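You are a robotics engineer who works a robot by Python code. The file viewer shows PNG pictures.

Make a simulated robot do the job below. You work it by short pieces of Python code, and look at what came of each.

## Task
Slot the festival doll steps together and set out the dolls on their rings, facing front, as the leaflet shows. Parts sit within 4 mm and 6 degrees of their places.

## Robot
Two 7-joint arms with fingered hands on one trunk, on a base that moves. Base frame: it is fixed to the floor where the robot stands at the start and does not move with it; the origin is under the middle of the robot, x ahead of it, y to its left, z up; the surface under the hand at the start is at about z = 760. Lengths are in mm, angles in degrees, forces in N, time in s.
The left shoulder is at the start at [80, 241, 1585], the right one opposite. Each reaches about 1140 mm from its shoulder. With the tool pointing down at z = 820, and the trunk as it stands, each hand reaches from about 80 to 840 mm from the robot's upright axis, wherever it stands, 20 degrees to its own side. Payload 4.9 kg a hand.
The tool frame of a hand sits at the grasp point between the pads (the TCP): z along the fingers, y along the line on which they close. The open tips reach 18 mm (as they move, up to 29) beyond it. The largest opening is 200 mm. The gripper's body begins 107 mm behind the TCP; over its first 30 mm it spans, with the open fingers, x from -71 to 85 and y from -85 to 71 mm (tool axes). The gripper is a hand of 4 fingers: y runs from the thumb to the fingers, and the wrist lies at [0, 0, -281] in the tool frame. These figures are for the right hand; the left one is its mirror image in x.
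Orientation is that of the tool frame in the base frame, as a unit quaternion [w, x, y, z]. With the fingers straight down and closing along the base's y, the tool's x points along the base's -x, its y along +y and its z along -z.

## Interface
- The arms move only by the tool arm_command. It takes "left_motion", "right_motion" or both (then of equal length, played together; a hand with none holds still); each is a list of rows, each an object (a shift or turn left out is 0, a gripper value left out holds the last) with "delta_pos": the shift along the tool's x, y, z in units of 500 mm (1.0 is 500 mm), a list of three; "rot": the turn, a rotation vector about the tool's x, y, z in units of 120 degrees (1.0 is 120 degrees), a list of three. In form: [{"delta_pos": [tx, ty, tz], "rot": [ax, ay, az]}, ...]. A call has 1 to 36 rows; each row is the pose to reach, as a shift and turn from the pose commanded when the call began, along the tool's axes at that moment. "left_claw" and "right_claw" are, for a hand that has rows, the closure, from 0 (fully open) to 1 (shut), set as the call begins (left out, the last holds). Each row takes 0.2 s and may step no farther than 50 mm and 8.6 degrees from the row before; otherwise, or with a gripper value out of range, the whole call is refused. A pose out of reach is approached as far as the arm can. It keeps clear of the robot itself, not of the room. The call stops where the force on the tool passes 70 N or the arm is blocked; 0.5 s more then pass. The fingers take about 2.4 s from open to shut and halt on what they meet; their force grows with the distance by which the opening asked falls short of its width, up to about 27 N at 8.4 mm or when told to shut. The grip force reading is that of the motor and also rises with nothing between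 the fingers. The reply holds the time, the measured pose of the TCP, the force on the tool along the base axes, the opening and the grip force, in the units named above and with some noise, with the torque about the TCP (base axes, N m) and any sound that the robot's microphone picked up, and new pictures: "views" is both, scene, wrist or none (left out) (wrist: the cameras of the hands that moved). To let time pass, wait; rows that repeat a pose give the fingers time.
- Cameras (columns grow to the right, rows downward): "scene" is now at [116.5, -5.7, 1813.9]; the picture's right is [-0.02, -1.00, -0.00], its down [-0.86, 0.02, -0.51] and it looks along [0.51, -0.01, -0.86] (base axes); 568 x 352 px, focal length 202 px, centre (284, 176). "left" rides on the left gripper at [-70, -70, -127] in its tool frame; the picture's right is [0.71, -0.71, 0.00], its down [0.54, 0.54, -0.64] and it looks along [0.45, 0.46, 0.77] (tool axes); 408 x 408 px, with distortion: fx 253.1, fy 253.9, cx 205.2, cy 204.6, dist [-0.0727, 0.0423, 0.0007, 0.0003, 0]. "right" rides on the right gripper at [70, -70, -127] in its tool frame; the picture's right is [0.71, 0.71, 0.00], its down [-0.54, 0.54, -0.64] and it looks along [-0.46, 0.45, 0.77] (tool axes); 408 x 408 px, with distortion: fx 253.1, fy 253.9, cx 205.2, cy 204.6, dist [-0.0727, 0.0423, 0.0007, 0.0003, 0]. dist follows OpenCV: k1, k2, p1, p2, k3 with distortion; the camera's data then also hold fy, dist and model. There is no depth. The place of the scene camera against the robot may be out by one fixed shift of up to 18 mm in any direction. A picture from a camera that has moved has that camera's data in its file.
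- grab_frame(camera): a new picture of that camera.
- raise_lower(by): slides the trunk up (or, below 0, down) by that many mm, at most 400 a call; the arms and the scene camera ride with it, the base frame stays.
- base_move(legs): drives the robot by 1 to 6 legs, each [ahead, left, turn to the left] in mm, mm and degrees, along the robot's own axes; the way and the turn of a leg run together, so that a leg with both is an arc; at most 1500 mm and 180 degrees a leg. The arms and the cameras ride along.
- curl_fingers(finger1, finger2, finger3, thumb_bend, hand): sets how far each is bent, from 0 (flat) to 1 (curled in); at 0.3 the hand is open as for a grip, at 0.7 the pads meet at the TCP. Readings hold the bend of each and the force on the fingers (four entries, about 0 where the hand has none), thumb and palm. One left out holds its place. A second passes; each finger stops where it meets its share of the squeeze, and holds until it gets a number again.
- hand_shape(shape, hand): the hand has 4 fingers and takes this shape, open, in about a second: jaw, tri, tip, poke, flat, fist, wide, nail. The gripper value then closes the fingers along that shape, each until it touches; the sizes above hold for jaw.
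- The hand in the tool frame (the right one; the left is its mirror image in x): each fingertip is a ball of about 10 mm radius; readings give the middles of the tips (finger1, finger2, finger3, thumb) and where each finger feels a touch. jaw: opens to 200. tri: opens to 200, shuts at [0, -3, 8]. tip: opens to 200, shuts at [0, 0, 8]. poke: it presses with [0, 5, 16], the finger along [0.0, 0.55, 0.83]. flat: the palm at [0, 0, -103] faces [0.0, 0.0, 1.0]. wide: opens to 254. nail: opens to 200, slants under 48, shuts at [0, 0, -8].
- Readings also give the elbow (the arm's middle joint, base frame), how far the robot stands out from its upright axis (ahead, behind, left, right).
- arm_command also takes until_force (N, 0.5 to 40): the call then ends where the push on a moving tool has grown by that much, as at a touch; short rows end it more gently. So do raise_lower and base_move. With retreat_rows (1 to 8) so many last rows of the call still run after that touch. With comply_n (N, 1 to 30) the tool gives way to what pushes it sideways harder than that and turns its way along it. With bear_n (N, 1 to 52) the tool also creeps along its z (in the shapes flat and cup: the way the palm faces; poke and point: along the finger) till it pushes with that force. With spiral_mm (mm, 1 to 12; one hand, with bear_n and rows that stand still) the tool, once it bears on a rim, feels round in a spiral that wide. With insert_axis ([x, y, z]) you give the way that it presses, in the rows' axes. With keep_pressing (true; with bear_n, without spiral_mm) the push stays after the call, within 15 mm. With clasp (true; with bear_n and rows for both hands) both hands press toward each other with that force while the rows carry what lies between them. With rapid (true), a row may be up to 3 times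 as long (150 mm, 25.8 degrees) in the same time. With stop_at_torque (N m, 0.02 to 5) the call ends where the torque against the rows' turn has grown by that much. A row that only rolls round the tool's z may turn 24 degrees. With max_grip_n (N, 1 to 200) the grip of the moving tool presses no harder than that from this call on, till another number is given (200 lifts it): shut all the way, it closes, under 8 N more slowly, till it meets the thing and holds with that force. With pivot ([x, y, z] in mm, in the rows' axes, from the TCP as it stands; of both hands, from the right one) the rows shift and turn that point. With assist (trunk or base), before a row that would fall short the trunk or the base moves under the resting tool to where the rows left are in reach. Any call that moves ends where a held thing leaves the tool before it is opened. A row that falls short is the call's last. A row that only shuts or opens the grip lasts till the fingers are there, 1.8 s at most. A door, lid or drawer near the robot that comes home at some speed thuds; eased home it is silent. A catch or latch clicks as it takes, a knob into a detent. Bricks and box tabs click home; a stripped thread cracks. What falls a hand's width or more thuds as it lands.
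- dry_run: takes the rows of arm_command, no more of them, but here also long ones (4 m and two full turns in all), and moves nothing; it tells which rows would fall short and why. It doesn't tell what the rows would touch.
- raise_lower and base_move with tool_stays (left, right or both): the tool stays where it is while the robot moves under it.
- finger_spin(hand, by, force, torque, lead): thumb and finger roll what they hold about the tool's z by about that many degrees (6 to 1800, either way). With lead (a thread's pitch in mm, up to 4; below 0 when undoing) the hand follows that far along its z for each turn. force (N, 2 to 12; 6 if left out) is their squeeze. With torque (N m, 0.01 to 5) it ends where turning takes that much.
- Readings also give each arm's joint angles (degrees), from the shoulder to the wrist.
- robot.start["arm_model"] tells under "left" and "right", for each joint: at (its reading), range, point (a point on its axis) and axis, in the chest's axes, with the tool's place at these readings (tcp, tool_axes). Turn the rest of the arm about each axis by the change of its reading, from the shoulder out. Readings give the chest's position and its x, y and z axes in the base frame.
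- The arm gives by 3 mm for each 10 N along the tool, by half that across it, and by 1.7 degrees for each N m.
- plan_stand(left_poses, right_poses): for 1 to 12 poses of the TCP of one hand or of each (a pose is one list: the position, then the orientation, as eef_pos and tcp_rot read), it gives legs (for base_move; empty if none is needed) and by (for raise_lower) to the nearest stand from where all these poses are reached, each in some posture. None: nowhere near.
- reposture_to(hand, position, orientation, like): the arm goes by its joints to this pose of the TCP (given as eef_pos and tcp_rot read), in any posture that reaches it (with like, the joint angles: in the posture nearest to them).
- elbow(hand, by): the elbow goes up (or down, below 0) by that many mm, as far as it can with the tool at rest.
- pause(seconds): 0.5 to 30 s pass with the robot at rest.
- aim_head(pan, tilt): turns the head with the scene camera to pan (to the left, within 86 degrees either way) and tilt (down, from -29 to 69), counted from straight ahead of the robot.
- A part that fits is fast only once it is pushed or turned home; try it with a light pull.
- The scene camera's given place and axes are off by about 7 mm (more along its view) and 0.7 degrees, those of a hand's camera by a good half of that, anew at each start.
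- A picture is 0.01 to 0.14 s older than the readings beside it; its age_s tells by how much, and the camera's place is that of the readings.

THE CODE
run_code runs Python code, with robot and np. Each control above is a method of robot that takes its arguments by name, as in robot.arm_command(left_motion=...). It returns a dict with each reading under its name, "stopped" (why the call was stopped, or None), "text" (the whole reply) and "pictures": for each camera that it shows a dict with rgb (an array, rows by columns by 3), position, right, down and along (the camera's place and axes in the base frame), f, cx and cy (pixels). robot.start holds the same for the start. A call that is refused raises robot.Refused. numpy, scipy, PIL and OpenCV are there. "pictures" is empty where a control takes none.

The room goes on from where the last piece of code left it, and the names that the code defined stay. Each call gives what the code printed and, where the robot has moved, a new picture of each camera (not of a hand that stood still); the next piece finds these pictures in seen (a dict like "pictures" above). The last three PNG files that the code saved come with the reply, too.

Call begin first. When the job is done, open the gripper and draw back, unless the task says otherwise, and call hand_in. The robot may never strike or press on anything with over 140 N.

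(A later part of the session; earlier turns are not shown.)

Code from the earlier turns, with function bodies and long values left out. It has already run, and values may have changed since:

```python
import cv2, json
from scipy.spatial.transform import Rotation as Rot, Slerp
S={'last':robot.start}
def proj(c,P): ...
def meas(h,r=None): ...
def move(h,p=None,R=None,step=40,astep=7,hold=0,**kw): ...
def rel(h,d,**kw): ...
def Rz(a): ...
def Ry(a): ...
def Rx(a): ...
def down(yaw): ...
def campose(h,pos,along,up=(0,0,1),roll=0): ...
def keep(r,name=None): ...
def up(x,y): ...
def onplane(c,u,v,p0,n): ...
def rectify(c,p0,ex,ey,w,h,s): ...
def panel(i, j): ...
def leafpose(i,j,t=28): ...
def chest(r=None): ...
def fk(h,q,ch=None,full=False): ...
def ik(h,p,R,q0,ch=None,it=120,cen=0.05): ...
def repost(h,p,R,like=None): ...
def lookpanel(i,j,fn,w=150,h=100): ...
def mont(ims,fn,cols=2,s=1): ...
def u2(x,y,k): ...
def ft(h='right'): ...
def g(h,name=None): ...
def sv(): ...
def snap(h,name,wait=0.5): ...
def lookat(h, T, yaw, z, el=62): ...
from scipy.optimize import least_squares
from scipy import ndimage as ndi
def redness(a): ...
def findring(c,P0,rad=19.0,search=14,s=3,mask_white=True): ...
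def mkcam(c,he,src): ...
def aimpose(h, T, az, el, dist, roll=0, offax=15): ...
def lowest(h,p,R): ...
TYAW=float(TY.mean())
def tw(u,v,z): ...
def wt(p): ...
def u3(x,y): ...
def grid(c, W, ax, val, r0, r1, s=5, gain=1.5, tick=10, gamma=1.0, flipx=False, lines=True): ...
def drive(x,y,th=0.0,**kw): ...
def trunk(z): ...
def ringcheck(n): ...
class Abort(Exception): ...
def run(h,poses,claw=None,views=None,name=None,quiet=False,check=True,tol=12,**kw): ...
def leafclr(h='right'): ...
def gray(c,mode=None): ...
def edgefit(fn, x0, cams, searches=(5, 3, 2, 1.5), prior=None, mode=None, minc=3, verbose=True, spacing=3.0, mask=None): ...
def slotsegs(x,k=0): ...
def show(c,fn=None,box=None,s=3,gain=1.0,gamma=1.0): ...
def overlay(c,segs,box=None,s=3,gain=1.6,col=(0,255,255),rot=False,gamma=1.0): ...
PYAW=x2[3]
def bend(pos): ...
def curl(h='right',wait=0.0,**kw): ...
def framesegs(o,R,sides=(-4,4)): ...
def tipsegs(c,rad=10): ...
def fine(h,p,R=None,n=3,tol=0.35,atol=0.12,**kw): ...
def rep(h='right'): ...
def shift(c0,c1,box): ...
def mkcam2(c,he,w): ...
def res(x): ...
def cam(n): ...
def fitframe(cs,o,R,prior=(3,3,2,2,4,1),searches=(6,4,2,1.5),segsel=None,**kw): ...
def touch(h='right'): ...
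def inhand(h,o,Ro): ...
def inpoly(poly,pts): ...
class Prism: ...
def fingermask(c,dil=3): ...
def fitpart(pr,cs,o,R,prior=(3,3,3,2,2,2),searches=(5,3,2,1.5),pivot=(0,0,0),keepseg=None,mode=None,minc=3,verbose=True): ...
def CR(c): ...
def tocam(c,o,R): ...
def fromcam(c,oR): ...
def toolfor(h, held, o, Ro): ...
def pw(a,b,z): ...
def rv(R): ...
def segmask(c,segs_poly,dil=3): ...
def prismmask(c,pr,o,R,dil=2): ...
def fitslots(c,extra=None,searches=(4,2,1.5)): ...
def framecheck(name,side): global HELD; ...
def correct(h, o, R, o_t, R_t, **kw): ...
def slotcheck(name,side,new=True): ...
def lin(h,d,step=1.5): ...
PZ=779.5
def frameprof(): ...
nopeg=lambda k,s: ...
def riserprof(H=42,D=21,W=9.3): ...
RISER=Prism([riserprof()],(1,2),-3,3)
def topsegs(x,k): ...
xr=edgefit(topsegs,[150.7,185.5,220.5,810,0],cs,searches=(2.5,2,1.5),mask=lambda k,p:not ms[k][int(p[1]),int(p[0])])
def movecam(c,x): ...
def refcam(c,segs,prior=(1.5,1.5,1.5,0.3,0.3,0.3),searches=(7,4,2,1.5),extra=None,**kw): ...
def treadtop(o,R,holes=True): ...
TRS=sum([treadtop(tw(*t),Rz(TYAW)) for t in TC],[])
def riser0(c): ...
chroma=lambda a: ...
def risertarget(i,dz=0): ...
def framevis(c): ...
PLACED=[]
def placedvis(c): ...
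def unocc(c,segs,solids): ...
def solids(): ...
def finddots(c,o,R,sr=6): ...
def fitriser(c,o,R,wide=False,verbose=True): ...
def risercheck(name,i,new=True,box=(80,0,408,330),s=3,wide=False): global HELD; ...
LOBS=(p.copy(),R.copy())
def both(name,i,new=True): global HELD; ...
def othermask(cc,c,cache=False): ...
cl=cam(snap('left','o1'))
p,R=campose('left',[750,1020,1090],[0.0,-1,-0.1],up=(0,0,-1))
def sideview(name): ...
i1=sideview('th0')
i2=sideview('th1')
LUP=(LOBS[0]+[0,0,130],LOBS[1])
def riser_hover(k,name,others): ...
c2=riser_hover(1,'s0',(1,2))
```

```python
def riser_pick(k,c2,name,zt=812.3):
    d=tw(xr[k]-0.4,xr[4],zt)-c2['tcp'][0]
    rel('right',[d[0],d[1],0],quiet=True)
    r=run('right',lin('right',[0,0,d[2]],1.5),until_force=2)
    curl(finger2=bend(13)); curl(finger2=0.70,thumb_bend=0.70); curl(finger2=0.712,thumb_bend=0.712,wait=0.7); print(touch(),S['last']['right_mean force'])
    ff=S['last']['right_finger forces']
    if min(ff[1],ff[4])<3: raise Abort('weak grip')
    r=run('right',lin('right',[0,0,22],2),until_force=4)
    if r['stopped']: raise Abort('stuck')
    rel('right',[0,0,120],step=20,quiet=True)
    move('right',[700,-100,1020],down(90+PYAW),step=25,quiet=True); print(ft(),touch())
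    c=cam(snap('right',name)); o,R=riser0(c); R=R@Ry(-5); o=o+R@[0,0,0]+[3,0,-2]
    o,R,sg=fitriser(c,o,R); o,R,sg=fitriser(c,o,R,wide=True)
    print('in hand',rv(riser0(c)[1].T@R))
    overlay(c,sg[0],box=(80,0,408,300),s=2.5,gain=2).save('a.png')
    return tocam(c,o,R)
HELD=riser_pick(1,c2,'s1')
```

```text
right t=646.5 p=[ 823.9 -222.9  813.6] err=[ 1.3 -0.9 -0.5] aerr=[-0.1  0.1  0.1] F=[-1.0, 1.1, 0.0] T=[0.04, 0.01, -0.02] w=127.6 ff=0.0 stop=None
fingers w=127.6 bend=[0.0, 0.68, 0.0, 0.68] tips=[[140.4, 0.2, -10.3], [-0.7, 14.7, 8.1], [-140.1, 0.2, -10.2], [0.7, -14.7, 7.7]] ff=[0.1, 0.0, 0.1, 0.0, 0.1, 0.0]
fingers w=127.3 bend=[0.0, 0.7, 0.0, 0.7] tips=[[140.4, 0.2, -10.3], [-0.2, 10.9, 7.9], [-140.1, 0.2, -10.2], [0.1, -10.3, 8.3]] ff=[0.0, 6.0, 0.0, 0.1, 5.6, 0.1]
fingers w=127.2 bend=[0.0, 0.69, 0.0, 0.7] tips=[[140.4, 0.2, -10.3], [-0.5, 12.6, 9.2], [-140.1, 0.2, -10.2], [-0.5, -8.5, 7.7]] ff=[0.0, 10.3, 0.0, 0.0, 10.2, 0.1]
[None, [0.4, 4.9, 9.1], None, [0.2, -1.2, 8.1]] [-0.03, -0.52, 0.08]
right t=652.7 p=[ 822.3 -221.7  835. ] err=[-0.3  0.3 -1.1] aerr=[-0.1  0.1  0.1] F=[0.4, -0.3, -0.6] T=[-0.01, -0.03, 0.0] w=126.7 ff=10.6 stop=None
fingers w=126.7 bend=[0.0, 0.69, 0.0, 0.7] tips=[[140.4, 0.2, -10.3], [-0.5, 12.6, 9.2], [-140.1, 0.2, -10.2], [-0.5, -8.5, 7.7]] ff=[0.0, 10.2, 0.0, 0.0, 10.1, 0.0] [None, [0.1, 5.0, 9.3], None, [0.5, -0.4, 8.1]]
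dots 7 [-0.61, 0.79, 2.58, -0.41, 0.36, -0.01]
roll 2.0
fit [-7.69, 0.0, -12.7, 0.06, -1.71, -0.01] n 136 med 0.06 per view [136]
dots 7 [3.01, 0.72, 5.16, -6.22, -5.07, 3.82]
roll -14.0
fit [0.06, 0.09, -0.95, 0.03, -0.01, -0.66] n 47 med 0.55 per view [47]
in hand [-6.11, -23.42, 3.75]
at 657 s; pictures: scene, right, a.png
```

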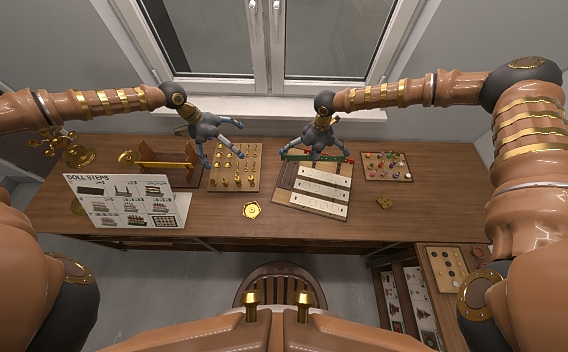

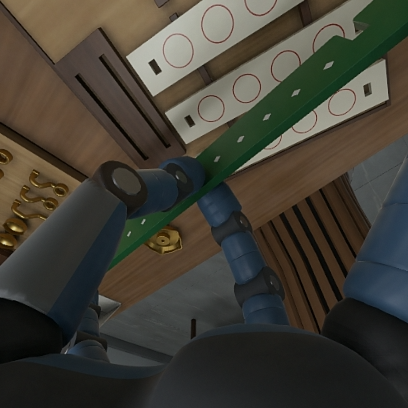

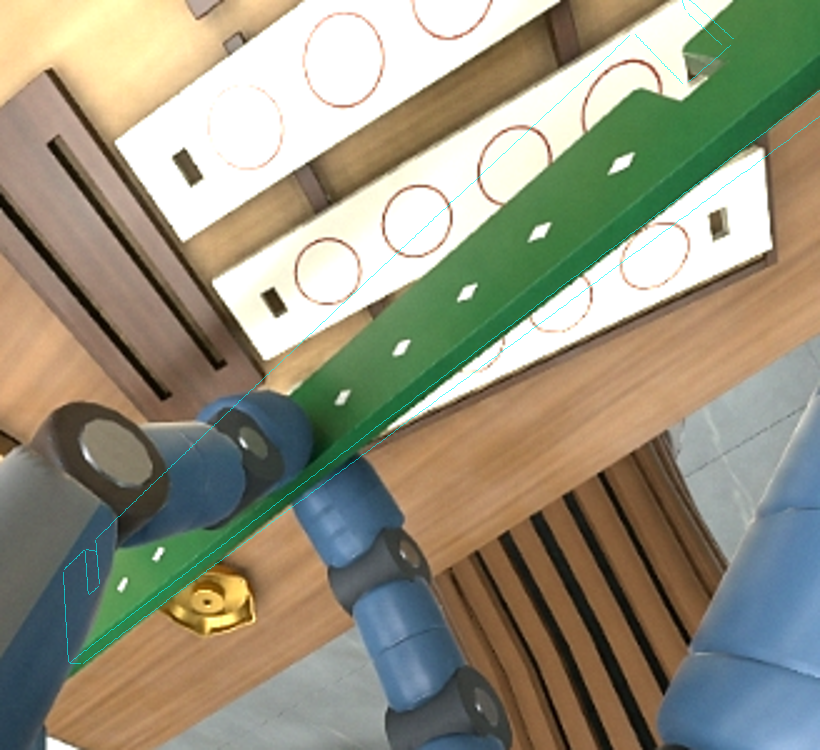

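```python
import inspect
def edgefit(fn,x0,cams,searches=(5,3,2,1.5),prior=None,mode=None,minc=3,verbose=True,spacing=3.0,mask=None,extra=None,color=False):
    x=np.array(x0,float); x0=x.copy()
    G=[ndi.gaussian_filter(c['rgb'].astype(np.float32) if color else gray(c,mode)[...,None],(0.5,0.5,0)) for c in cams]
    f=np.zeros(0); ks=np.zeros(0)
    for sr in searches:
        M=[]; ss=np.arange(-sr-0.5,sr+0.51,0.125); s2=ss[4:-4]
        for k,c in enumerate(cams):
            for si,sg_ in enumerate(fn(x,k)):
                A=np.array(sg_[0],float);B=np.array(sg_[1],float); dd=sg_[2] if len(sg_)>2 else None
                if min((A-c['position'])@c['along'],(B-c['position'])@c['along'])<20: continue
                L=np.linalg.norm(np.diff(proj(c,[A,B]),axis=0)); n=int(min(60,max(1,L/spacing)))
                if L<1.0: continue
                ts=(np.arange(n)+0.5)/n; Q=A+ts[:,None]*(B-A); uv=proj(c,Q); tg=proj(c,Q+(B-A)*1e-3)-uv; tg/=np.linalg.norm(tg,axis=1)[:,None]; nr=np.c_[-tg[:,1],tg[:,0]]
                if dd is not None: nr*=np.sign(((proj(c,Q+np.array(dd)*0.5)-uv)*nr).sum(1))[:,None]
                for t,p_,nn,tt in zip(ts,uv,nr,tg):
                    if not(4<p_[0]<403 and 4<p_[1]<403): continue
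                    if mask is not None and not mask(k,p_): continue
                    o3=np.array([-1,0,1])[:,None]; YY=p_[1]+ss*nn[1]+o3*tt[1]; XX=p_[0]+ss*nn[0]+o3*tt[0]
                    pr=np.stack([ndi.map_coordinates(G[k][...,ch],[YY,XX],order=3,prefilter=False).mean(0) for ch in range(G[k].shape[2])],1)
                    gd=pr[:-8]-pr[8:]
                    gd=np.sqrt((gd**2).mean(1)) if dd is None else gd.mean(1)
                    j=gd.argmax()
                    if gd[j]<minc or j==0 or j==len(gd)-1: continue
                    o=0.5*(gd[j-1]-gd[j+1])/(gd[j-1]-2*gd[j]+gd[j+1]-1e-9)
                    M.append((k,si,t,p_+nn*(s2[j]+o*0.125),nn))
        if not M: print('no edges'); break
        ks=np.array([m[0] for m in M]);sis=np.array([m[1] for m in M]);ts=np.array([m[2] for m in M]);UV=np.array([m[3] for m in M]);NN=np.array([m[4] for m in M])
        def raw(y):
            out=np.zeros(len(M))
            for k,c in enumerate(cams):
                sel=ks==k
                if not sel.any(): continue
                sg=fn(y,k);A=np.array([s[0] for s in sg],float)[sis[sel]];B=np.array([s[1] for s in sg],float)[sis[sel]]
                out[sel]=((proj(c,A+ts[sel,None]*(B-A))-UV[sel])*NN[sel]).sum(1)
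            return out
        fs=max(0.4,0.2*sr)
        def res(y):
            e=raw(y); out=[np.sign(e)*fs*np.sqrt(np.log1p((e/fs)**2))]
            if prior is not None: out.append((y-x0)/np.array(prior))
            if extra is not None: out.append(extra(y))
            return np.concatenate(out)
        x=least_squares(res,x,x_scale=1.0,diff_step=None).x; f=raw(x)
    if verbose: print('fit',np.round(x,2).tolist(),'n',len(f),'med',round(float(np.median(np.abs(f))),2) if len(f) else None,'per view',[int((ks==k).sum()) for k in range(len(cams))])
    return x
def fitpart(pr,cs,o,R,prior=(3,3,3,2,2,2),searches=(5,3,2,1.5),pivot=(0,0,0),keepseg=None,mode=None,minc=3,verbose=True,pts=None,color=True,masks=None):
    pv=np.array(pivot,float); masks=masks or [fingermask(c) for c in cs]
    vis=[[s for s in pr.visible(R.T@(c['position']-o)) if keepseg is None or keepseg(k,s)] for k,c in enumerate(cs)]
    VA=[np.array([s[0] for s in v]).reshape(-1,3) for v in vis]; VB=[np.array([s[1] for s in v]).reshape(-1,3) for v in vis]
    def pose(x):
        Rr=R@Rot.from_rotvec(np.radians(x[3:6])).as_matrix(); return o+R@(x[:3]+pv)-Rr@pv,Rr
    def fn(x,k):
        oo,Rr=pose(x); return list(zip(oo+VA[k]@Rr.T,oo+VB[k]@Rr.T))
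    ex=None
    if pts:
        def ex(x):
            oo,Rr=pose(x); e=np.concatenate([proj(cs[k],oo+Rr@L)[0]-uv for k,L,uv in pts]); return 2.5*np.sign(e)*0.7*np.sqrt(np.log1p((e/0.7)**2))
    x=edgefit(fn,np.zeros(6),cs,searches=searches,prior=prior,mask=lambda k,p:not masks[k][int(p[1]),int(p[0])],mode=mode,minc=minc,verbose=verbose,extra=ex,color=color and mode is None)
    return (*pose(x),[fn(x,k) for k in range(len(cs))])
def fitriser(c,o,R,wide=False,verbose=True):
    D=finddots(c,o,R); pv=np.array([0,0,36.])
    def pose(x):
        Rr=R@Rot.from_rotvec(np.radians(x[3:6])).as_matrix(); return o+R@(x[:3]+pv)-Rr@pv,Rr
    def res(x):
        oo,Rr=pose(x); return np.concatenate([proj(c,oo+Rr@L)[0]-uv for L,uv in D]+[x/np.array([3,3,3,5,10,5])])
    if len(D)>=4:
        s=least_squares(res,np.zeros(6),loss='soft_l1',f_scale=0.5); o,R=pose(s.x)
        if verbose: print('dots',len(D),np.round(s.x,2).tolist())
    G=ndi.gaussian_filter(c['rgb'].astype(np.float32),(0.7,0.7,0)); E=np.sqrt(sum(ndi.sobel(G[...,k],0)**2+ndi.sobel(G[...,k],1)**2 for k in range(3))); E=np.minimum(E,60)*(~fingermask(c))
    side=3*np.sign((R.T@(c['position']-o))[0]); pd=np.array([side,0,26.]); best=[]
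    ys=np.linspace(-110,110,111)
    for a in np.arange(-12,12.1,0.5):
        Rr=R@Ry(a); oo=o+R@pd-Rr@pd; sc=0
        for xx,zz in ((side,0),(-side,42)):
            uv=proj(c,oo+np.c_[np.full(111,xx),ys,np.full(111,zz)]@Rr.T); sc+=ndi.map_coordinates(E,[uv[:,1],uv[:,0]],order=1).sum()
        best.append((sc,a))
    a=max(best)[1]; Rr=R@Ry(a); o=o+R@pd-Rr@pd; R=Rr
    if verbose: print('roll',a)
    S['dots']=D
    return fitpart(RISER,[c],o,R,pivot=(0,0,36),prior=(1,1,1,1,3,1),searches=(2,1.5),minc=3,keepseg=lambda k,s:not(110<abs(s[0][1])<130 and s[0][2]<30) or wide,verbose=verbose,pts=[(0,L,uv) for L,uv in D])
c=cam('s1'); o,R=riser0(c); o=o+[0,0,-2]
o,R,sg=fitriser(c,o,R); o,R,sg=fitriser(c,o,R,wide=True)
print('in hand',rv(riser0(c)[1].T@R),c['tcp'][1].T@(o+R@[0,0,42]-c['tcp'][0])); HELD=tocam(c,o,R)
overlay(c,sg[0],box=(80,0,408,300),s=2.5,gain=2).save('a.png')
```

```text
dots 7 [-0.24, 0.84, 2.65, -0.4, -0.32, -0.04]
roll -2.5
fit [0.28, 0.0, 0.18, -0.02, 1.94, -0.01] n 116 med 0.15 per view [116]
dots 7 [0.08, 0.01, -0.0, -0.03, -0.15, 0.04]
roll -2.0
fit [0.16, -0.01, -0.08, 0.18, 2.02, -0.15] n 142 med 0.18 per view [142]
in hand [-0.26, -1.0, -0.16] [-0.9  0.6  1.5]
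at 657 s; pictures: a.png
```

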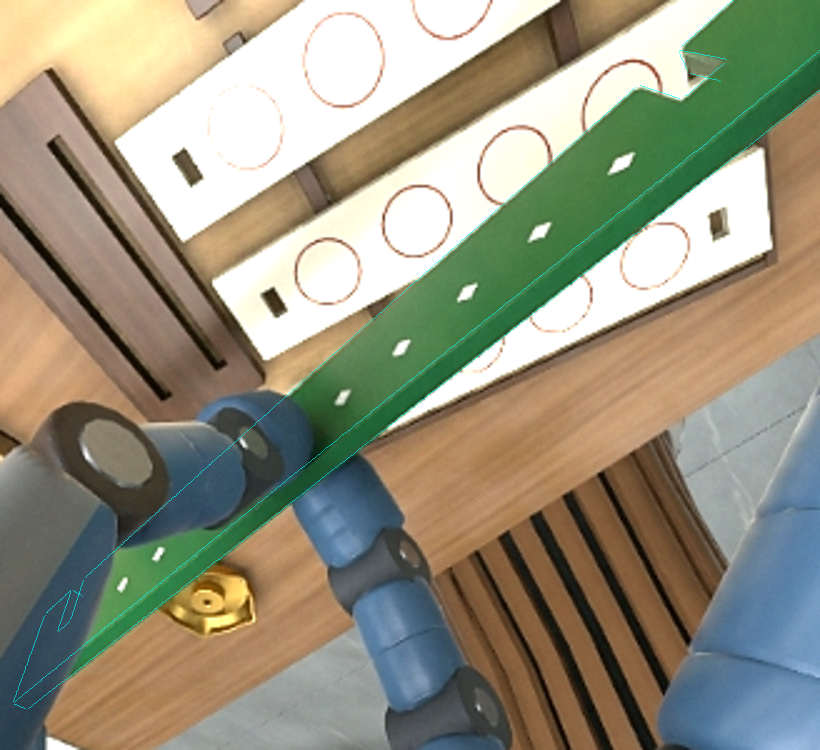

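```python
def both(name,i,new=True):
    global HELD
    c=cam(snap('right',name) if new else name); cl=cam(snap('left',name+'l') if new else name+'l'); o,R=fromcam(c,HELD)
    o,R,sg=fitriser(c,o,R,verbose=False); H=tocam(c,o,R); D=S['dots']
    cs=[]; om=othermask(cl,c)
    for cc in (c,cl):
        segs=unocc(cc,framevis(cc)+placedvis(cc),solids()+[(RISER,o,R)])
        cs.append(refcam(cc,segs,extra=prismmask(cc,RISER,o,R,dil=2)|(om if cc is cl else False),searches=(4,3,2,1.5),minc=2))
    o,R=fromcam(cs[0],H)
    ks=lambda k,s:len(unocc(cs[k],[(o+R@s[0],o+R@s[1])],solids()))>0
    o,R,sg=fitpart(RISER,cs,o,R,pivot=(0,0,36),prior=(1,1,1,1,2,1),searches=(3,2,1.5),minc=3,keepseg=ks,masks=[fingermask(c),fingermask(cl)|om],pts=[(0,L,uv) for L,uv in D])
    HELD=tocam(cs[0],o,R); ot,Rt_=risertarget(i)
    er=Rt_.T@(o+R@[0,-120,21]-ot)-[0,-120,21]; el=Rt_.T@(o+R@[0,120,21]-ot)-[0,120,21]
    print('right roof',np.round(er,2).tolist(),'left roof',np.round(el,2).tolist(),'turn',rv(Rt_.T@R),S['last']['right_mean force'],S['last']['right_finger forces'])
    u,v=proj(cs[1],o+R@[0,120,21])[0]; box=(int(u-45),int(v-45),int(u+45),int(v+45))
    vs=lambda cc:unocc(cc,framevis(cc)+placedvis(cc),solids()+[(RISER,o,R)])
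    mont([overlay(cs[0],sg[0]+vs(cs[0]),box=(100,0,408,280),s=2.0,gain=2.4),overlay(cs[1],sg[1]+vs(cs[1]),box=box,s=6.2,gain=2.2,rot=True)],'a.png')
    return cs,o,R,er,el
rel('right',[45,0,0],quiet=True)
drive(60,705)
move('left',*LOBS,step=20,quiet=True)
pt,Rt=toolfor('right',HELD,*risertarget(0,43.5+20)); print(pt,Rt[:,2])
move('right',[720,pt[1],980],Rt,step=20,quiet=True); move('right',pt+[10,0,30],step=15,quiet=True); r=move('right',pt,Rt,step=5,until_force=3); print(leafclr())
cs,o,R,er,el=both('s2',0)
```

```text
base [62.5, 695.9, -1.3] None L [ 726.7  935.8 1059.7] R [ 748.2  549.  1020.7]
[687.4 655.4 888.1] [-0.  0. -1.]
right t=671.9 p=[688.8 653.4 886.9] err=[ 1.4 -2.  -1.2] aerr=[-0.1  0.3 -0. ] F=[0.2, 0.6, 0.0] T=[0.02, 0.02, 0.02] w=126.7 ff=10.1 stop=None
[178, 97]
fit [-0.14, 1.22, -0.18, -0.11, 0.11, -0.06] n 102 med 0.12 per view [102]
fit [-1.05, -0.41, -0.49, 0.02, -0.09, 0.07] n 257 med 0.3 per view [257]
fit [-0.1, -0.0, -0.19, 0.17, -0.07, -0.1] n 226 med 0.08 per view [224, 2]
right roof [1.18, -1.07, 63.33] left roof [1.1, -1.08, 61.93] turn [-0.34, 0.36, 0.02] [0.06, 0.08, -0.48] [0.1, 10.1, 0.1, 0.0, 10.2, 0.1]
at 673 s; pictures: scene, right, left, a.png
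```

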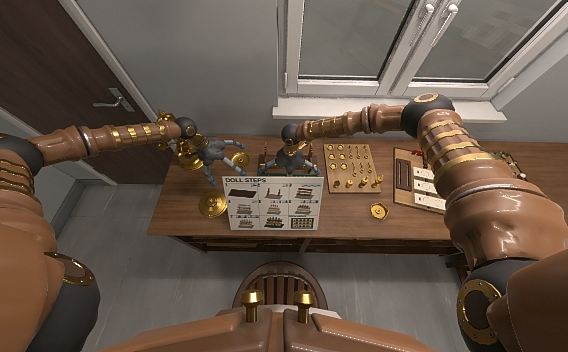

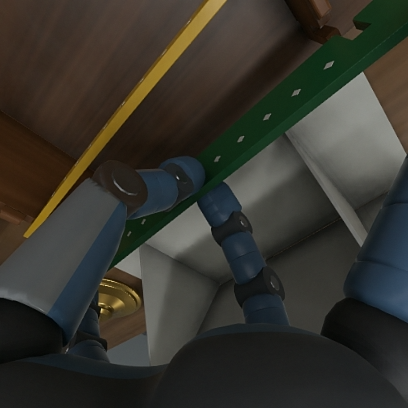

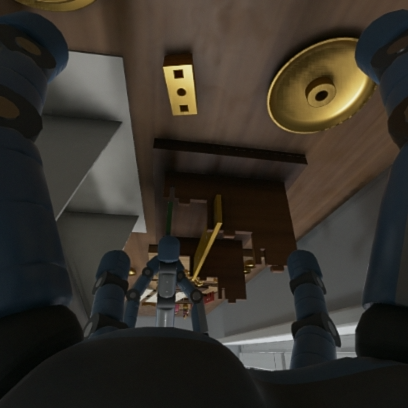

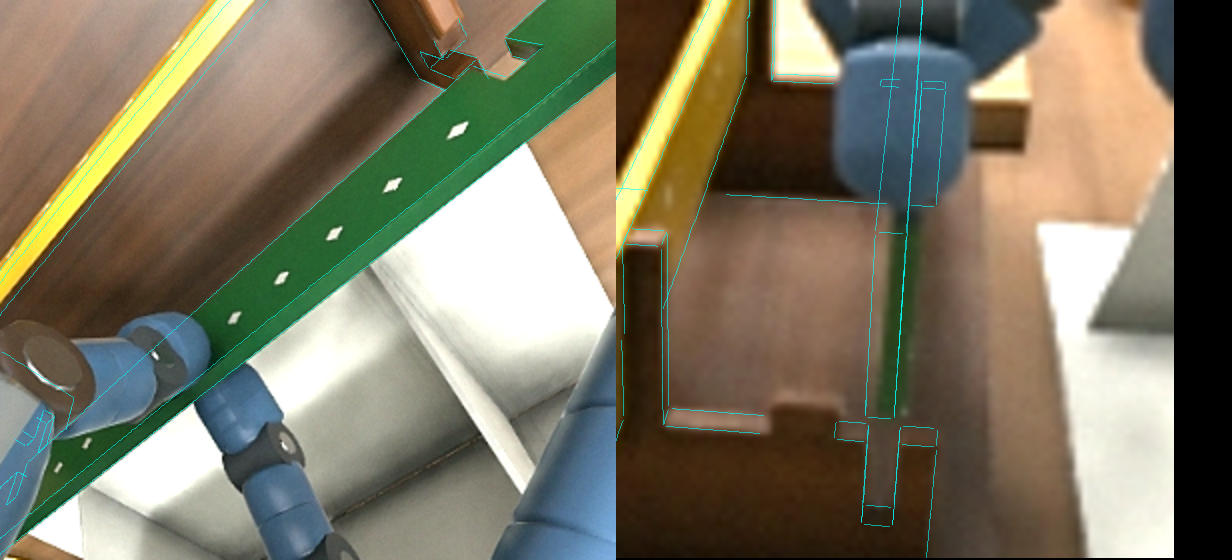

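```python
def bluemask(c,dil=2):
    a=ndi.gaussian_filter(c['rgb'].astype(np.float32),(1,1,0)); return ndi.binary_dilation((a[...,2]>a[...,0]*1.25+3)&(a[...,2]>a[...,1]),iterations=dil)
def othermask(cc,c):
    d=dict(cc); d['tcp']=c['tcp']; d['tips']=c['tips']; d['hand']=c['hand']
    return ndi.binary_erosion(fingermask(d,dil=1),iterations=2)|bluemask(cc,1)
def fingermask(c,dil=3):
    M=np.zeros((408,408),np.uint8); p,R=c['tcp']
    for t,e in zip(c['tips'],([1,0,0],[0,1,0],[-1,0,0],[0,-1,0])):
        e=np.array(e,float)*([1,1,1] if c['hand']=='right' else [-1,1,1]); t=np.array(t); r_=t@e
        if r_>125: ch=[t,t-e*16+[0,0,-19],t-e*40+[0,0,-47],e*57+[0,0,-103]]
        else: ch=[t,t+e*(17 if r_<70 else 4)+[0,0,-21],e*(0.55*r_+52)+[0,0,-50],e*57+[0,0,-103]]
        for A,B in zip(ch[:-1],ch[1:]):
            for w in np.linspace(0,1,12):
                Q=p+R@(A+(B-A)*w); z=(Q-c['position'])@c['along']
                if z<25: continue
                uv=proj(c,Q)[0]
                if np.abs(uv).max()<2000: cv2.circle(M,(int(uv[0]),int(uv[1])),int(13.5*253/z),1,-1)
    M[322:]=1
    return ndi.binary_dilation(bluemask(c,1)|(M>0),iterations=max(1,dil-1))
def frameprof():
    pts=[(-93,0)]
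    for i in range(3):
        f=-93+62*i; z=45*(i+1)
        pts+=[(f,z),(f+8.4,z),(f+8.4,z-21.7),(f+15.6,z-21.7),(f+15.6,z),(f+23,z),(f+23,z+5.8),(f+24.2,z+7),(f+37.8,z+7),(f+39,z+5.8),(f+39,z),(f+62,z)]
    pts+=[(93,0),(75,0),(75,-12),(-75,-12),(-75,0)]
    return pts
FRAME=Prism([frameprof()],(0,2),-4,4)
def risertarget(i,dz=0): return pw(-93+62*i+12,0,PZ+45*(i+1)-21.7-21+dz),Rz(PYAW)
PLACED[0]=(RISER,risertarget(1)[0]+[0.4,0,0],Rz(PYAW))
cs,o,R,er,el=both('s2',0,new=False)
```

```text
fit [-2.04, 0.58, 0.6, -0.24, -0.22, -0.04] n 241 med 0.19 per view [241]
fit [-0.79, -0.42, -0.41, 0.01, -0.11, 0.05] n 264 med 0.24 per view [264]
fit [-0.11, 0.02, -0.18, 0.09, -0.05, -0.05] n 257 med 0.08 per view [241, 16]
right roof [-0.46, -1.8, 63.75] left roof [-0.81, -1.81, 61.48] turn [-0.54, 0.04, 0.08] [0.06, 0.08, -0.48] [0.1, 10.1, 0.1, 0.0, 10.2, 0.1]
at 673 s; pictures: a.png
```

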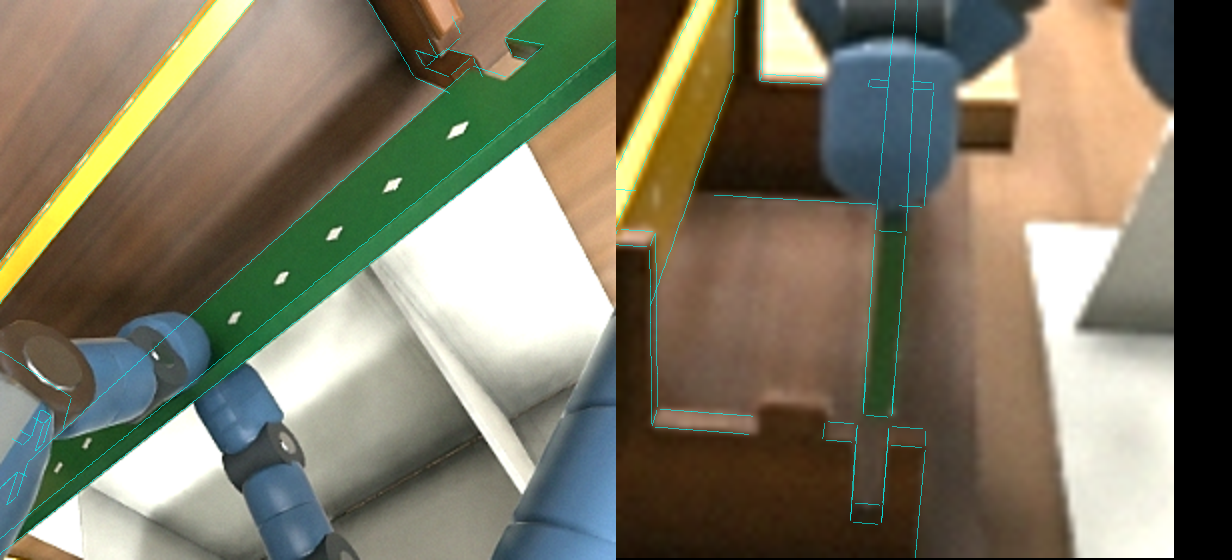

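```python
correct('right',o,R,*risertarget(0,42.7+6),step=3,until_force=3)
cs,o,R,er,el=both('s3',0)
```

```text
right t=674.4 p=[688.9 655.5 874.1] err=[ 0.9 -1.5 -0.1] aerr=[-0.2 -0.1  0.1] F=[-0.7, 0.2, -1.5] T=[0.02, 0.03, -0.02] w=126.7 ff=10.4 stop=None
fit [-1.61, -0.05, 0.37, -0.32, -0.22, -0.06] n 237 med 0.19 per view [237]
fit [-0.86, -0.33, -0.38, -0.01, -0.09, 0.07] n 244 med 0.23 per view [244]
fit [-0.15, 0.0, -0.26, 0.19, -0.07, -0.1] n 271 med 0.09 per view [258, 13]
right roof [0.13, -0.41, 49.34] left roof [0.29, -0.41, 49.39] turn [0.01, -0.62, -0.04] [0.59, -0.08, -0.54] [0.0, 10.0, 0.0, 0.0, 10.2, 0.0]
at 675 s; pictures: scene, right, a.png
```

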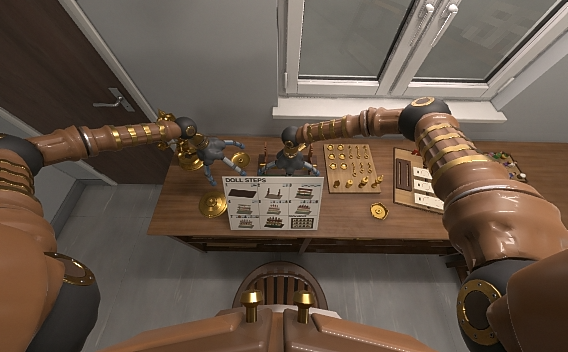

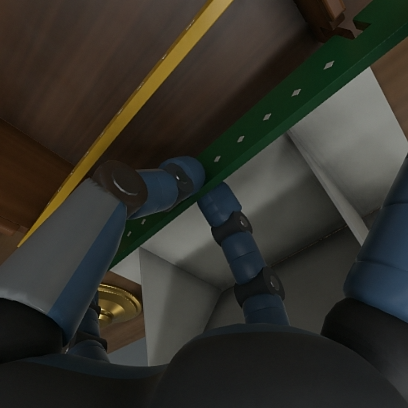

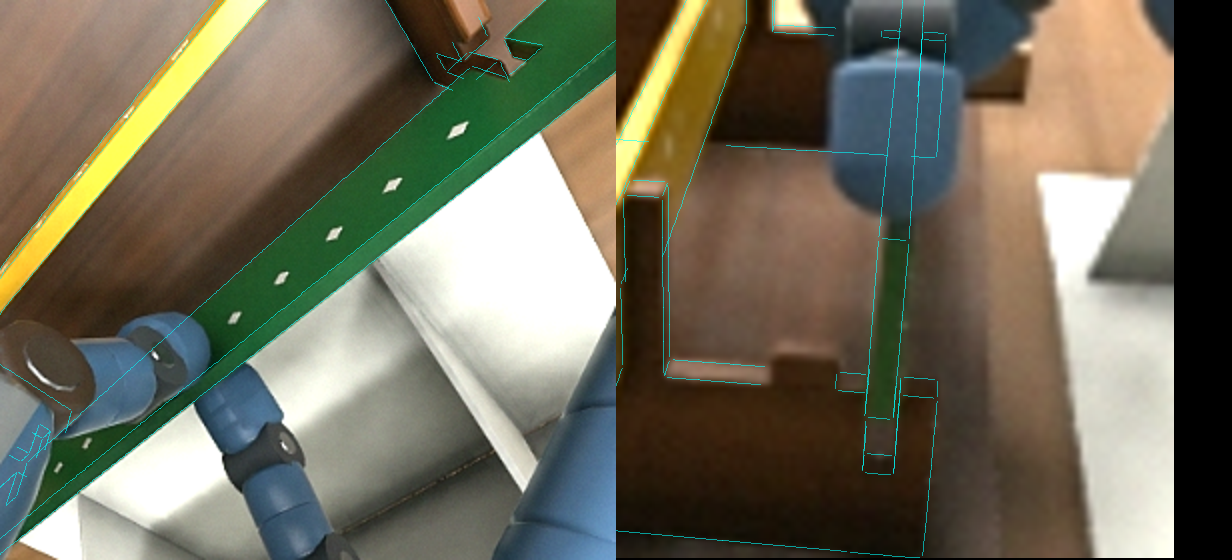

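```python
r=run('right',lin('right',[0.1,0.3,-23],1.5),until_force=2)
cs,o,R,er,el=both('s4',0)
```

```text
right t=679.0 p=[688.7 655.2 852.4] err=[ 0.6 -2.1  1.2] aerr=[-0.2 -0.1  0.1] F=[0.4, 0.4, -0.7] T=[-0.03, -0.02, -0.02] w=126.7 ff=10.4 stop=None
fit [-0.02, -0.88, -0.22, -0.05, -0.03, 0.02] n 99 med 0.07 per view [99]
fit [-0.82, -0.55, -0.4, -0.01, -0.07, 0.06] n 229 med 0.24 per view [229]
fit [-0.03, 0.01, -0.04, -0.02, 0.01, 0.01] n 248 med 0.17 per view [241, 7]
right roof [1.73, -1.57, 27.05] left roof [0.88, -1.57, 27.56] turn [0.12, -0.51, 0.2] [0.06, -0.26, -0.33] [0.0, 10.1, 0.1, 0.0, 10.1, 0.0]
at 680 s; pictures: scene, right, a.png
```

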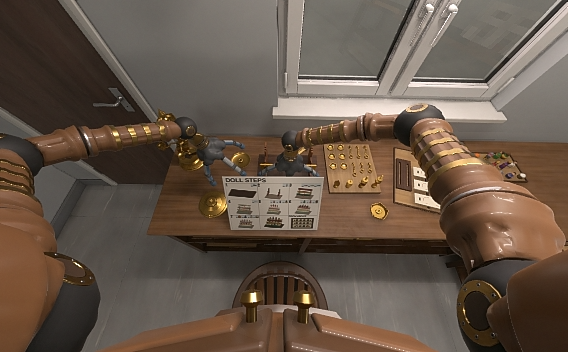

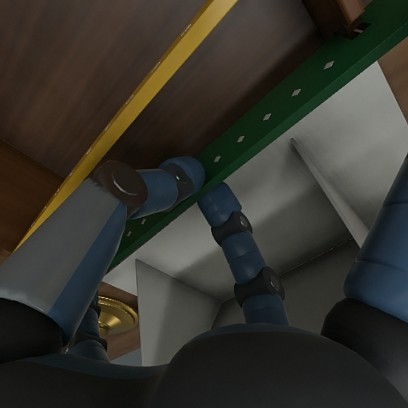

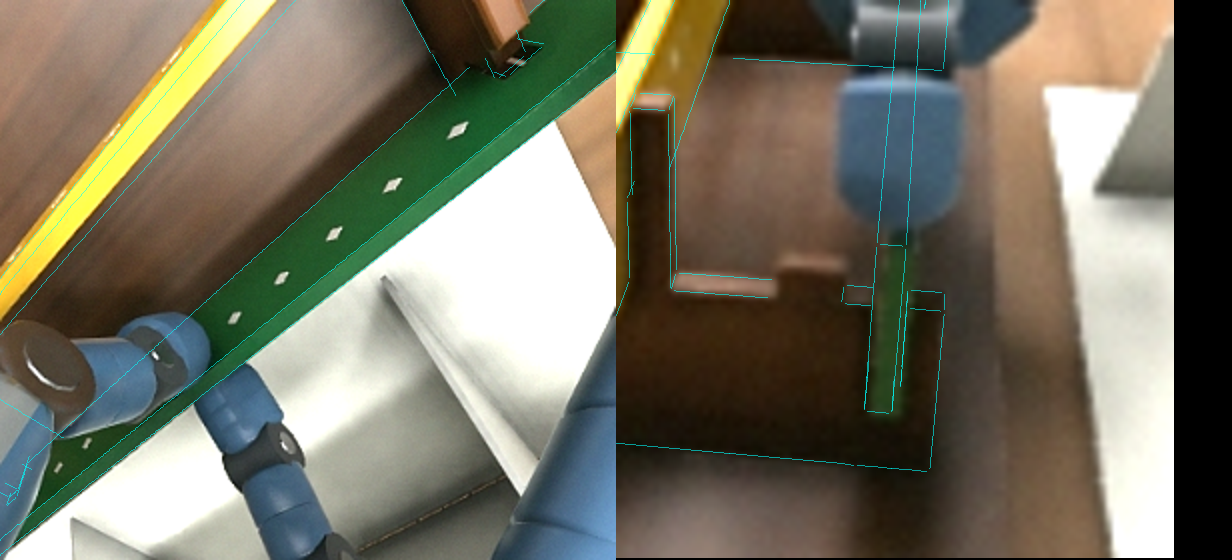

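```python
def edgemag(c):
    G=ndi.gaussian_filter(c['rgb'].astype(np.float32),(0.7,0.7,0)); return [ndi.sobel(G[...,k],1)/8 for k in range(3)],[ndi.sobel(G[...,k],0)/8 for k in range(3)]
def coarse(c,segs,m,rng=3.0,stp=0.75):
    gx,gy=edgemag(c); Q=[];N=[]
    for s in segs:
        A,B=np.array(s[0],float),np.array(s[1],float)
        if min((A-c['position'])@c['along'],(B-c['position'])@c['along'])<20: continue
        d=np.diff(proj(c,[A,B]),axis=0)[0]; L=np.linalg.norm(d)
        if L<1: continue
        n=int(min(30,max(1,L/4)))
        for t in (np.arange(n)+0.5)/n: Q.append(A+t*(B-A)); N.append([-d[1]/L,d[0]/L])
    Q=np.array(Q);N=np.array(N); uv=proj(c,Q); ok=(uv>5).all(1)&(uv<402).all(1); ok[ok]=~m[uv[ok,1].astype(int),uv[ok,0].astype(int)]; Q=Q[ok];N=N[ok]
    best=(-1,None); g=np.arange(-rng,rng+0.01,stp)
    for dx in g:
        for dy in g:
            for dz in (-1.2,0,1.2):
                uv=proj(c,Q-[dx,dy,dz]); co=[uv[:,1],uv[:,0]]
                e=np.sqrt(sum((ndi.map_coordinates(gx[k],co,order=1)*N[:,0]+ndi.map_coordinates(gy[k],co,order=1)*N[:,1])**2 for k in range(3)))
                sc=np.sqrt(np.minimum(e,25)).mean()*(1-0.004*(dx*dx+dy*dy+dz*dz))
                if sc>best[0]: best=(sc,np.array([dx,dy,dz]))
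    return best[1]
def refcam(c,segs,prior=(1.5,1.5,1.5,0.3,0.3,0.3),searches=(2.5,2,1.5),extra=None,**kw):
    m=fingermask(c); p,R=c['tcp']
    if extra is not None: m=m|extra
    d0=coarse(c,segs,m); A=np.array([s[0] for s in segs],float); B=np.array([s[1] for s in segs],float); DD=[s[2] if len(s)>2 else None for s in segs]
    def fn(x,k):
        dR=Rot.from_rotvec(np.radians(x[3:6])).as_matrix(); t=x[:3]+d0
        return list(zip(p+(A-p-t)@dR,p+(B-p-t)@dR,DD))
    kw.setdefault('color',True); v=kw.pop('verbose',True)
    x=edgefit(fn,np.zeros(6),[c],searches=(2.5,2,1.5),mask=lambda k,q:not m[int(q[1]),int(q[0])],extra=lambda x:(x+np.r_[d0,0,0,0])/np.array(prior),verbose=False,**kw)
    x[:3]+=d0
    if v: print('cam',c['hand'],d0,np.round(x,2).tolist())
    return movecam(c,x)
cs,o,R,er,el=both('s4',0,new=False)
```

```text
cam right [-2.2 -0.8  0. ] [-2.09, -0.32, 0.03, -0.35, -0.28, -0.04]
cam left [-0.8  0.   0. ] [-0.84, -0.54, -0.39, -0.01, -0.07, 0.06]
fit [-0.07, -0.03, -0.14, 0.17, -0.05, -0.11] n 265 med 0.15 per view [246, 19]
right roof [-0.64, -1.16, 27.42] left roof [-0.76, -1.16, 27.5] turn [0.02, -0.82, 0.03] [0.06, -0.26, -0.33] [0.0, 10.1, 0.1, 0.0, 10.1, 0.0]
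at 680 s; pictures: a.png
```

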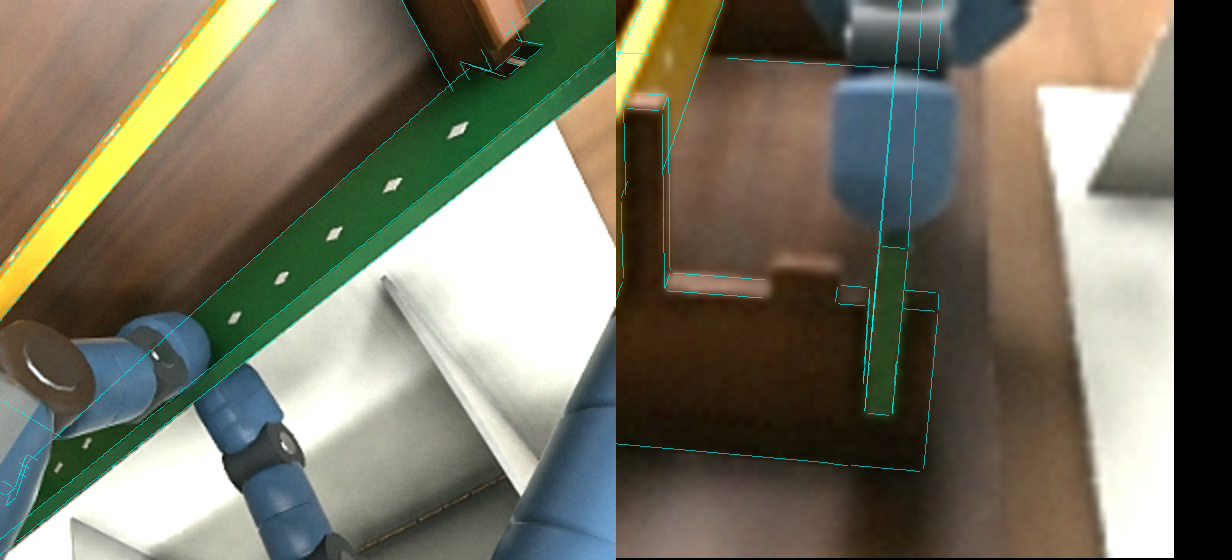

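```python
rel('right',[0.7,0.5,0],quiet=True)
r=run('right',lin('right',[0,0,-13],1.0),until_force=2)
cs,o,R,er,el=both('s5',0)
```

```text
right t=683.9 p=[688.1 657.2 837.8] err=[-0.7 -0.6 -0.4] aerr=[-0.2 -0.2  0.1] F=[2.5, -0.9, 0.4] T=[-0.03, -0.01, 0.03] w=126.7 ff=10.1 stop=None
cam right [-0.8  0.   1.2] [-1.05, -0.2, 0.03, -0.41, -0.2, 0.02]
cam left [-0.8 -0.8  0. ] [-1.42, -1.36, 0.19, 0.06, -0.18, 0.08]
fit [-0.02, 0.01, -0.02, -0.04, 0.01, 0.03] n 240 med 0.2 per view [214, 26]
right roof [0.35, 0.97, 14.41] left roof [0.19, 0.94, 10.98] turn [-0.82, -1.66, 0.05] [1.04, -0.43, -0.26] [0.0, 10.0, 0.0, 0.0, 10.6, 0.0]
at 685 s; pictures: scene, right, a.png
```

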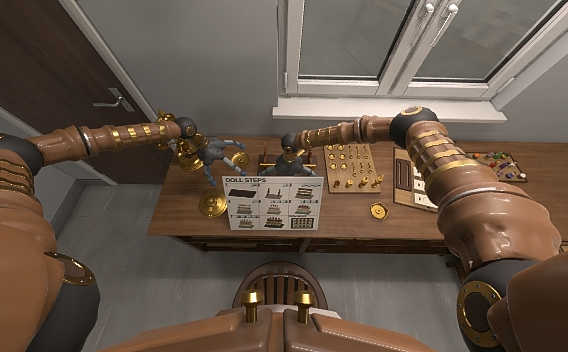

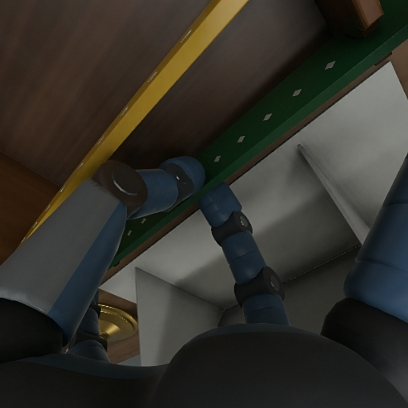

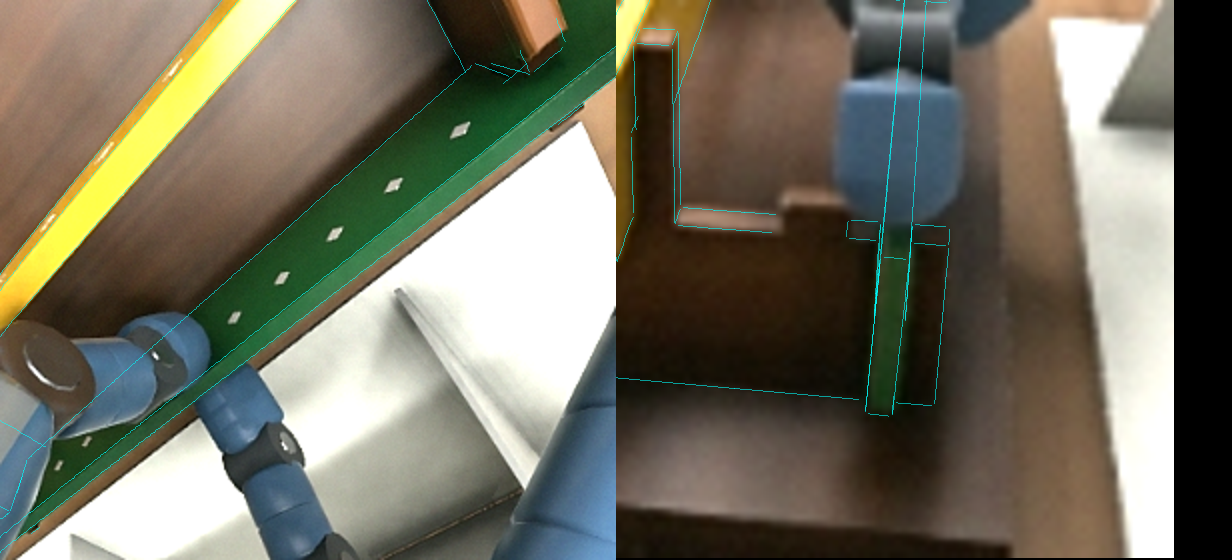

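```python
rel('right',[0.4,-0.3,0],quiet=True)
r=run('right',lin('right',[0,0,-7],0.75),until_force=2)
cs,o,R,er,el=both('s6',0)
```

```text
right t=688.1 p=[689.3 654.6 832. ] err=[ 0.1 -2.9  0.8] aerr=[-0.2 -0.2  0.1] F=[-1.0, -0.1, -0.3] T=[0.0, 0.01, -0.01] w=126.7 ff=9.9 stop=stopped in row 10 (right hand): the force on the tool changed by as much as was asked; the commanded pose now lies on the row's line, as far along as the tool got
cam right [-1.5  0.   0. ] [-1.44, 0.36, 0.12, -0.43, -0.19, 0.02]
cam left [-0.8  0.   0. ] [-0.94, -0.47, -0.3, -0.02, -0.04, 0.09]
fit [-0.05, 0.04, -0.03, -0.12, 0.09, 0.09] n 218 med 0.16 per view [203, 15]
right roof [0.33, -0.32, 6.13] left roof [0.66, -0.32, 6.19] turn [0.01, -1.36, -0.08] [-0.77, 0.12, -0.48] [0.0, 10.3, 0.0, 0.0, 10.3, 0.0]
at 689 s; pictures: scene, right, a.png
```

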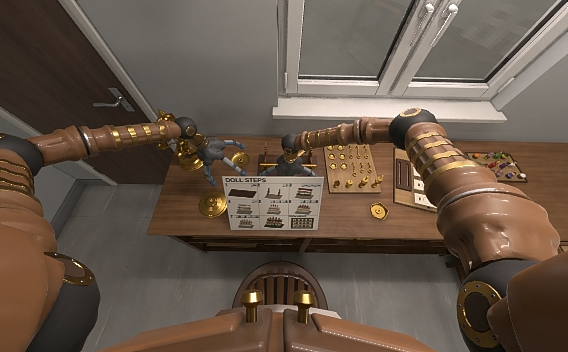

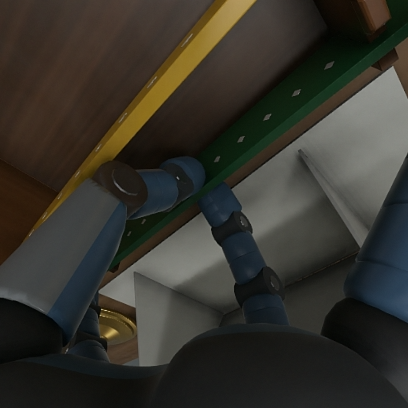

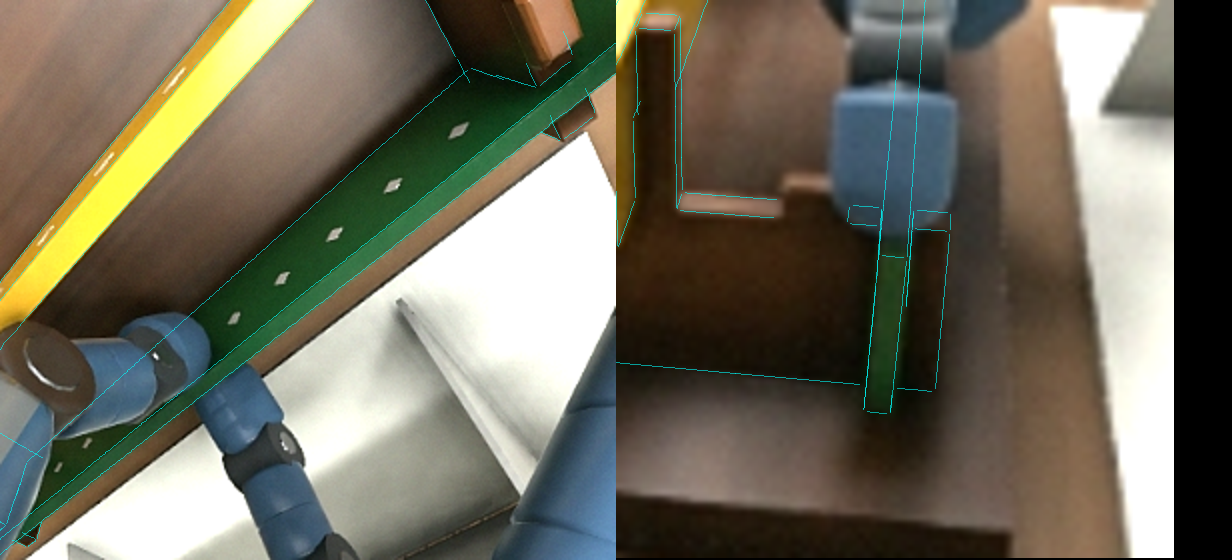

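```python
curl(finger2=bend(18),thumb_bend=bend(13),wait=0.5)
r=run('right',lin('right',[0,0,25],2.5),until_force=3)
c=cam(snap('right','s7')); HELD=tocam(c,*risertarget(0))
cs,o,R,er,el=both('s7',0)
```

```text
fingers w=127.9 bend=[0.0, 0.67, 0.0, 0.66] tips=[[140.4, 0.2, -10.3], [-0.1, 16.5, 8.7], [-140.1, 0.2, -10.2], [0.0, -16.9, 6.6]] ff=[0.0, 0.0, 0.0, 0.0, 7.3, 0.0]
right t=692.0 p=[690.6 655.2 836.5] err=[  1.3   0.6 -20.5] aerr=[ 0.1 -0.1  0.1] F=[-2.3, -0.9, 1.7] T=[-0.03, -0.16, -0.02] w=127.8 ff=1.7 stop=stopped in row 3 (right hand): the force on the tool changed by as much as was asked; the commanded pose now lies on the row's line, as far along as the tool got
cam right [-1.5 -0.8 -1.2] [-1.33, -0.7, -2.02, 0.11, -0.18, -0.08]
cam left [-3.  -1.5 -1.2] [-3.86, -1.15, -1.05, -0.01, 0.0, -0.03]
fit [0.35, 0.04, 0.12, 0.31, -2.46, -0.12] n 125 med 0.12 per view [114, 11]
right roof [-2.51, -0.48, -0.74] left roof [-1.58, -0.48, 0.51] turn [0.31, 5.31, -0.21] [0.4, 0.09, 0.66] [0.0, 0.1, 0.0, 0.0, 0.1, 0.1]
at 694 s; pictures: scene, right, a.png
```

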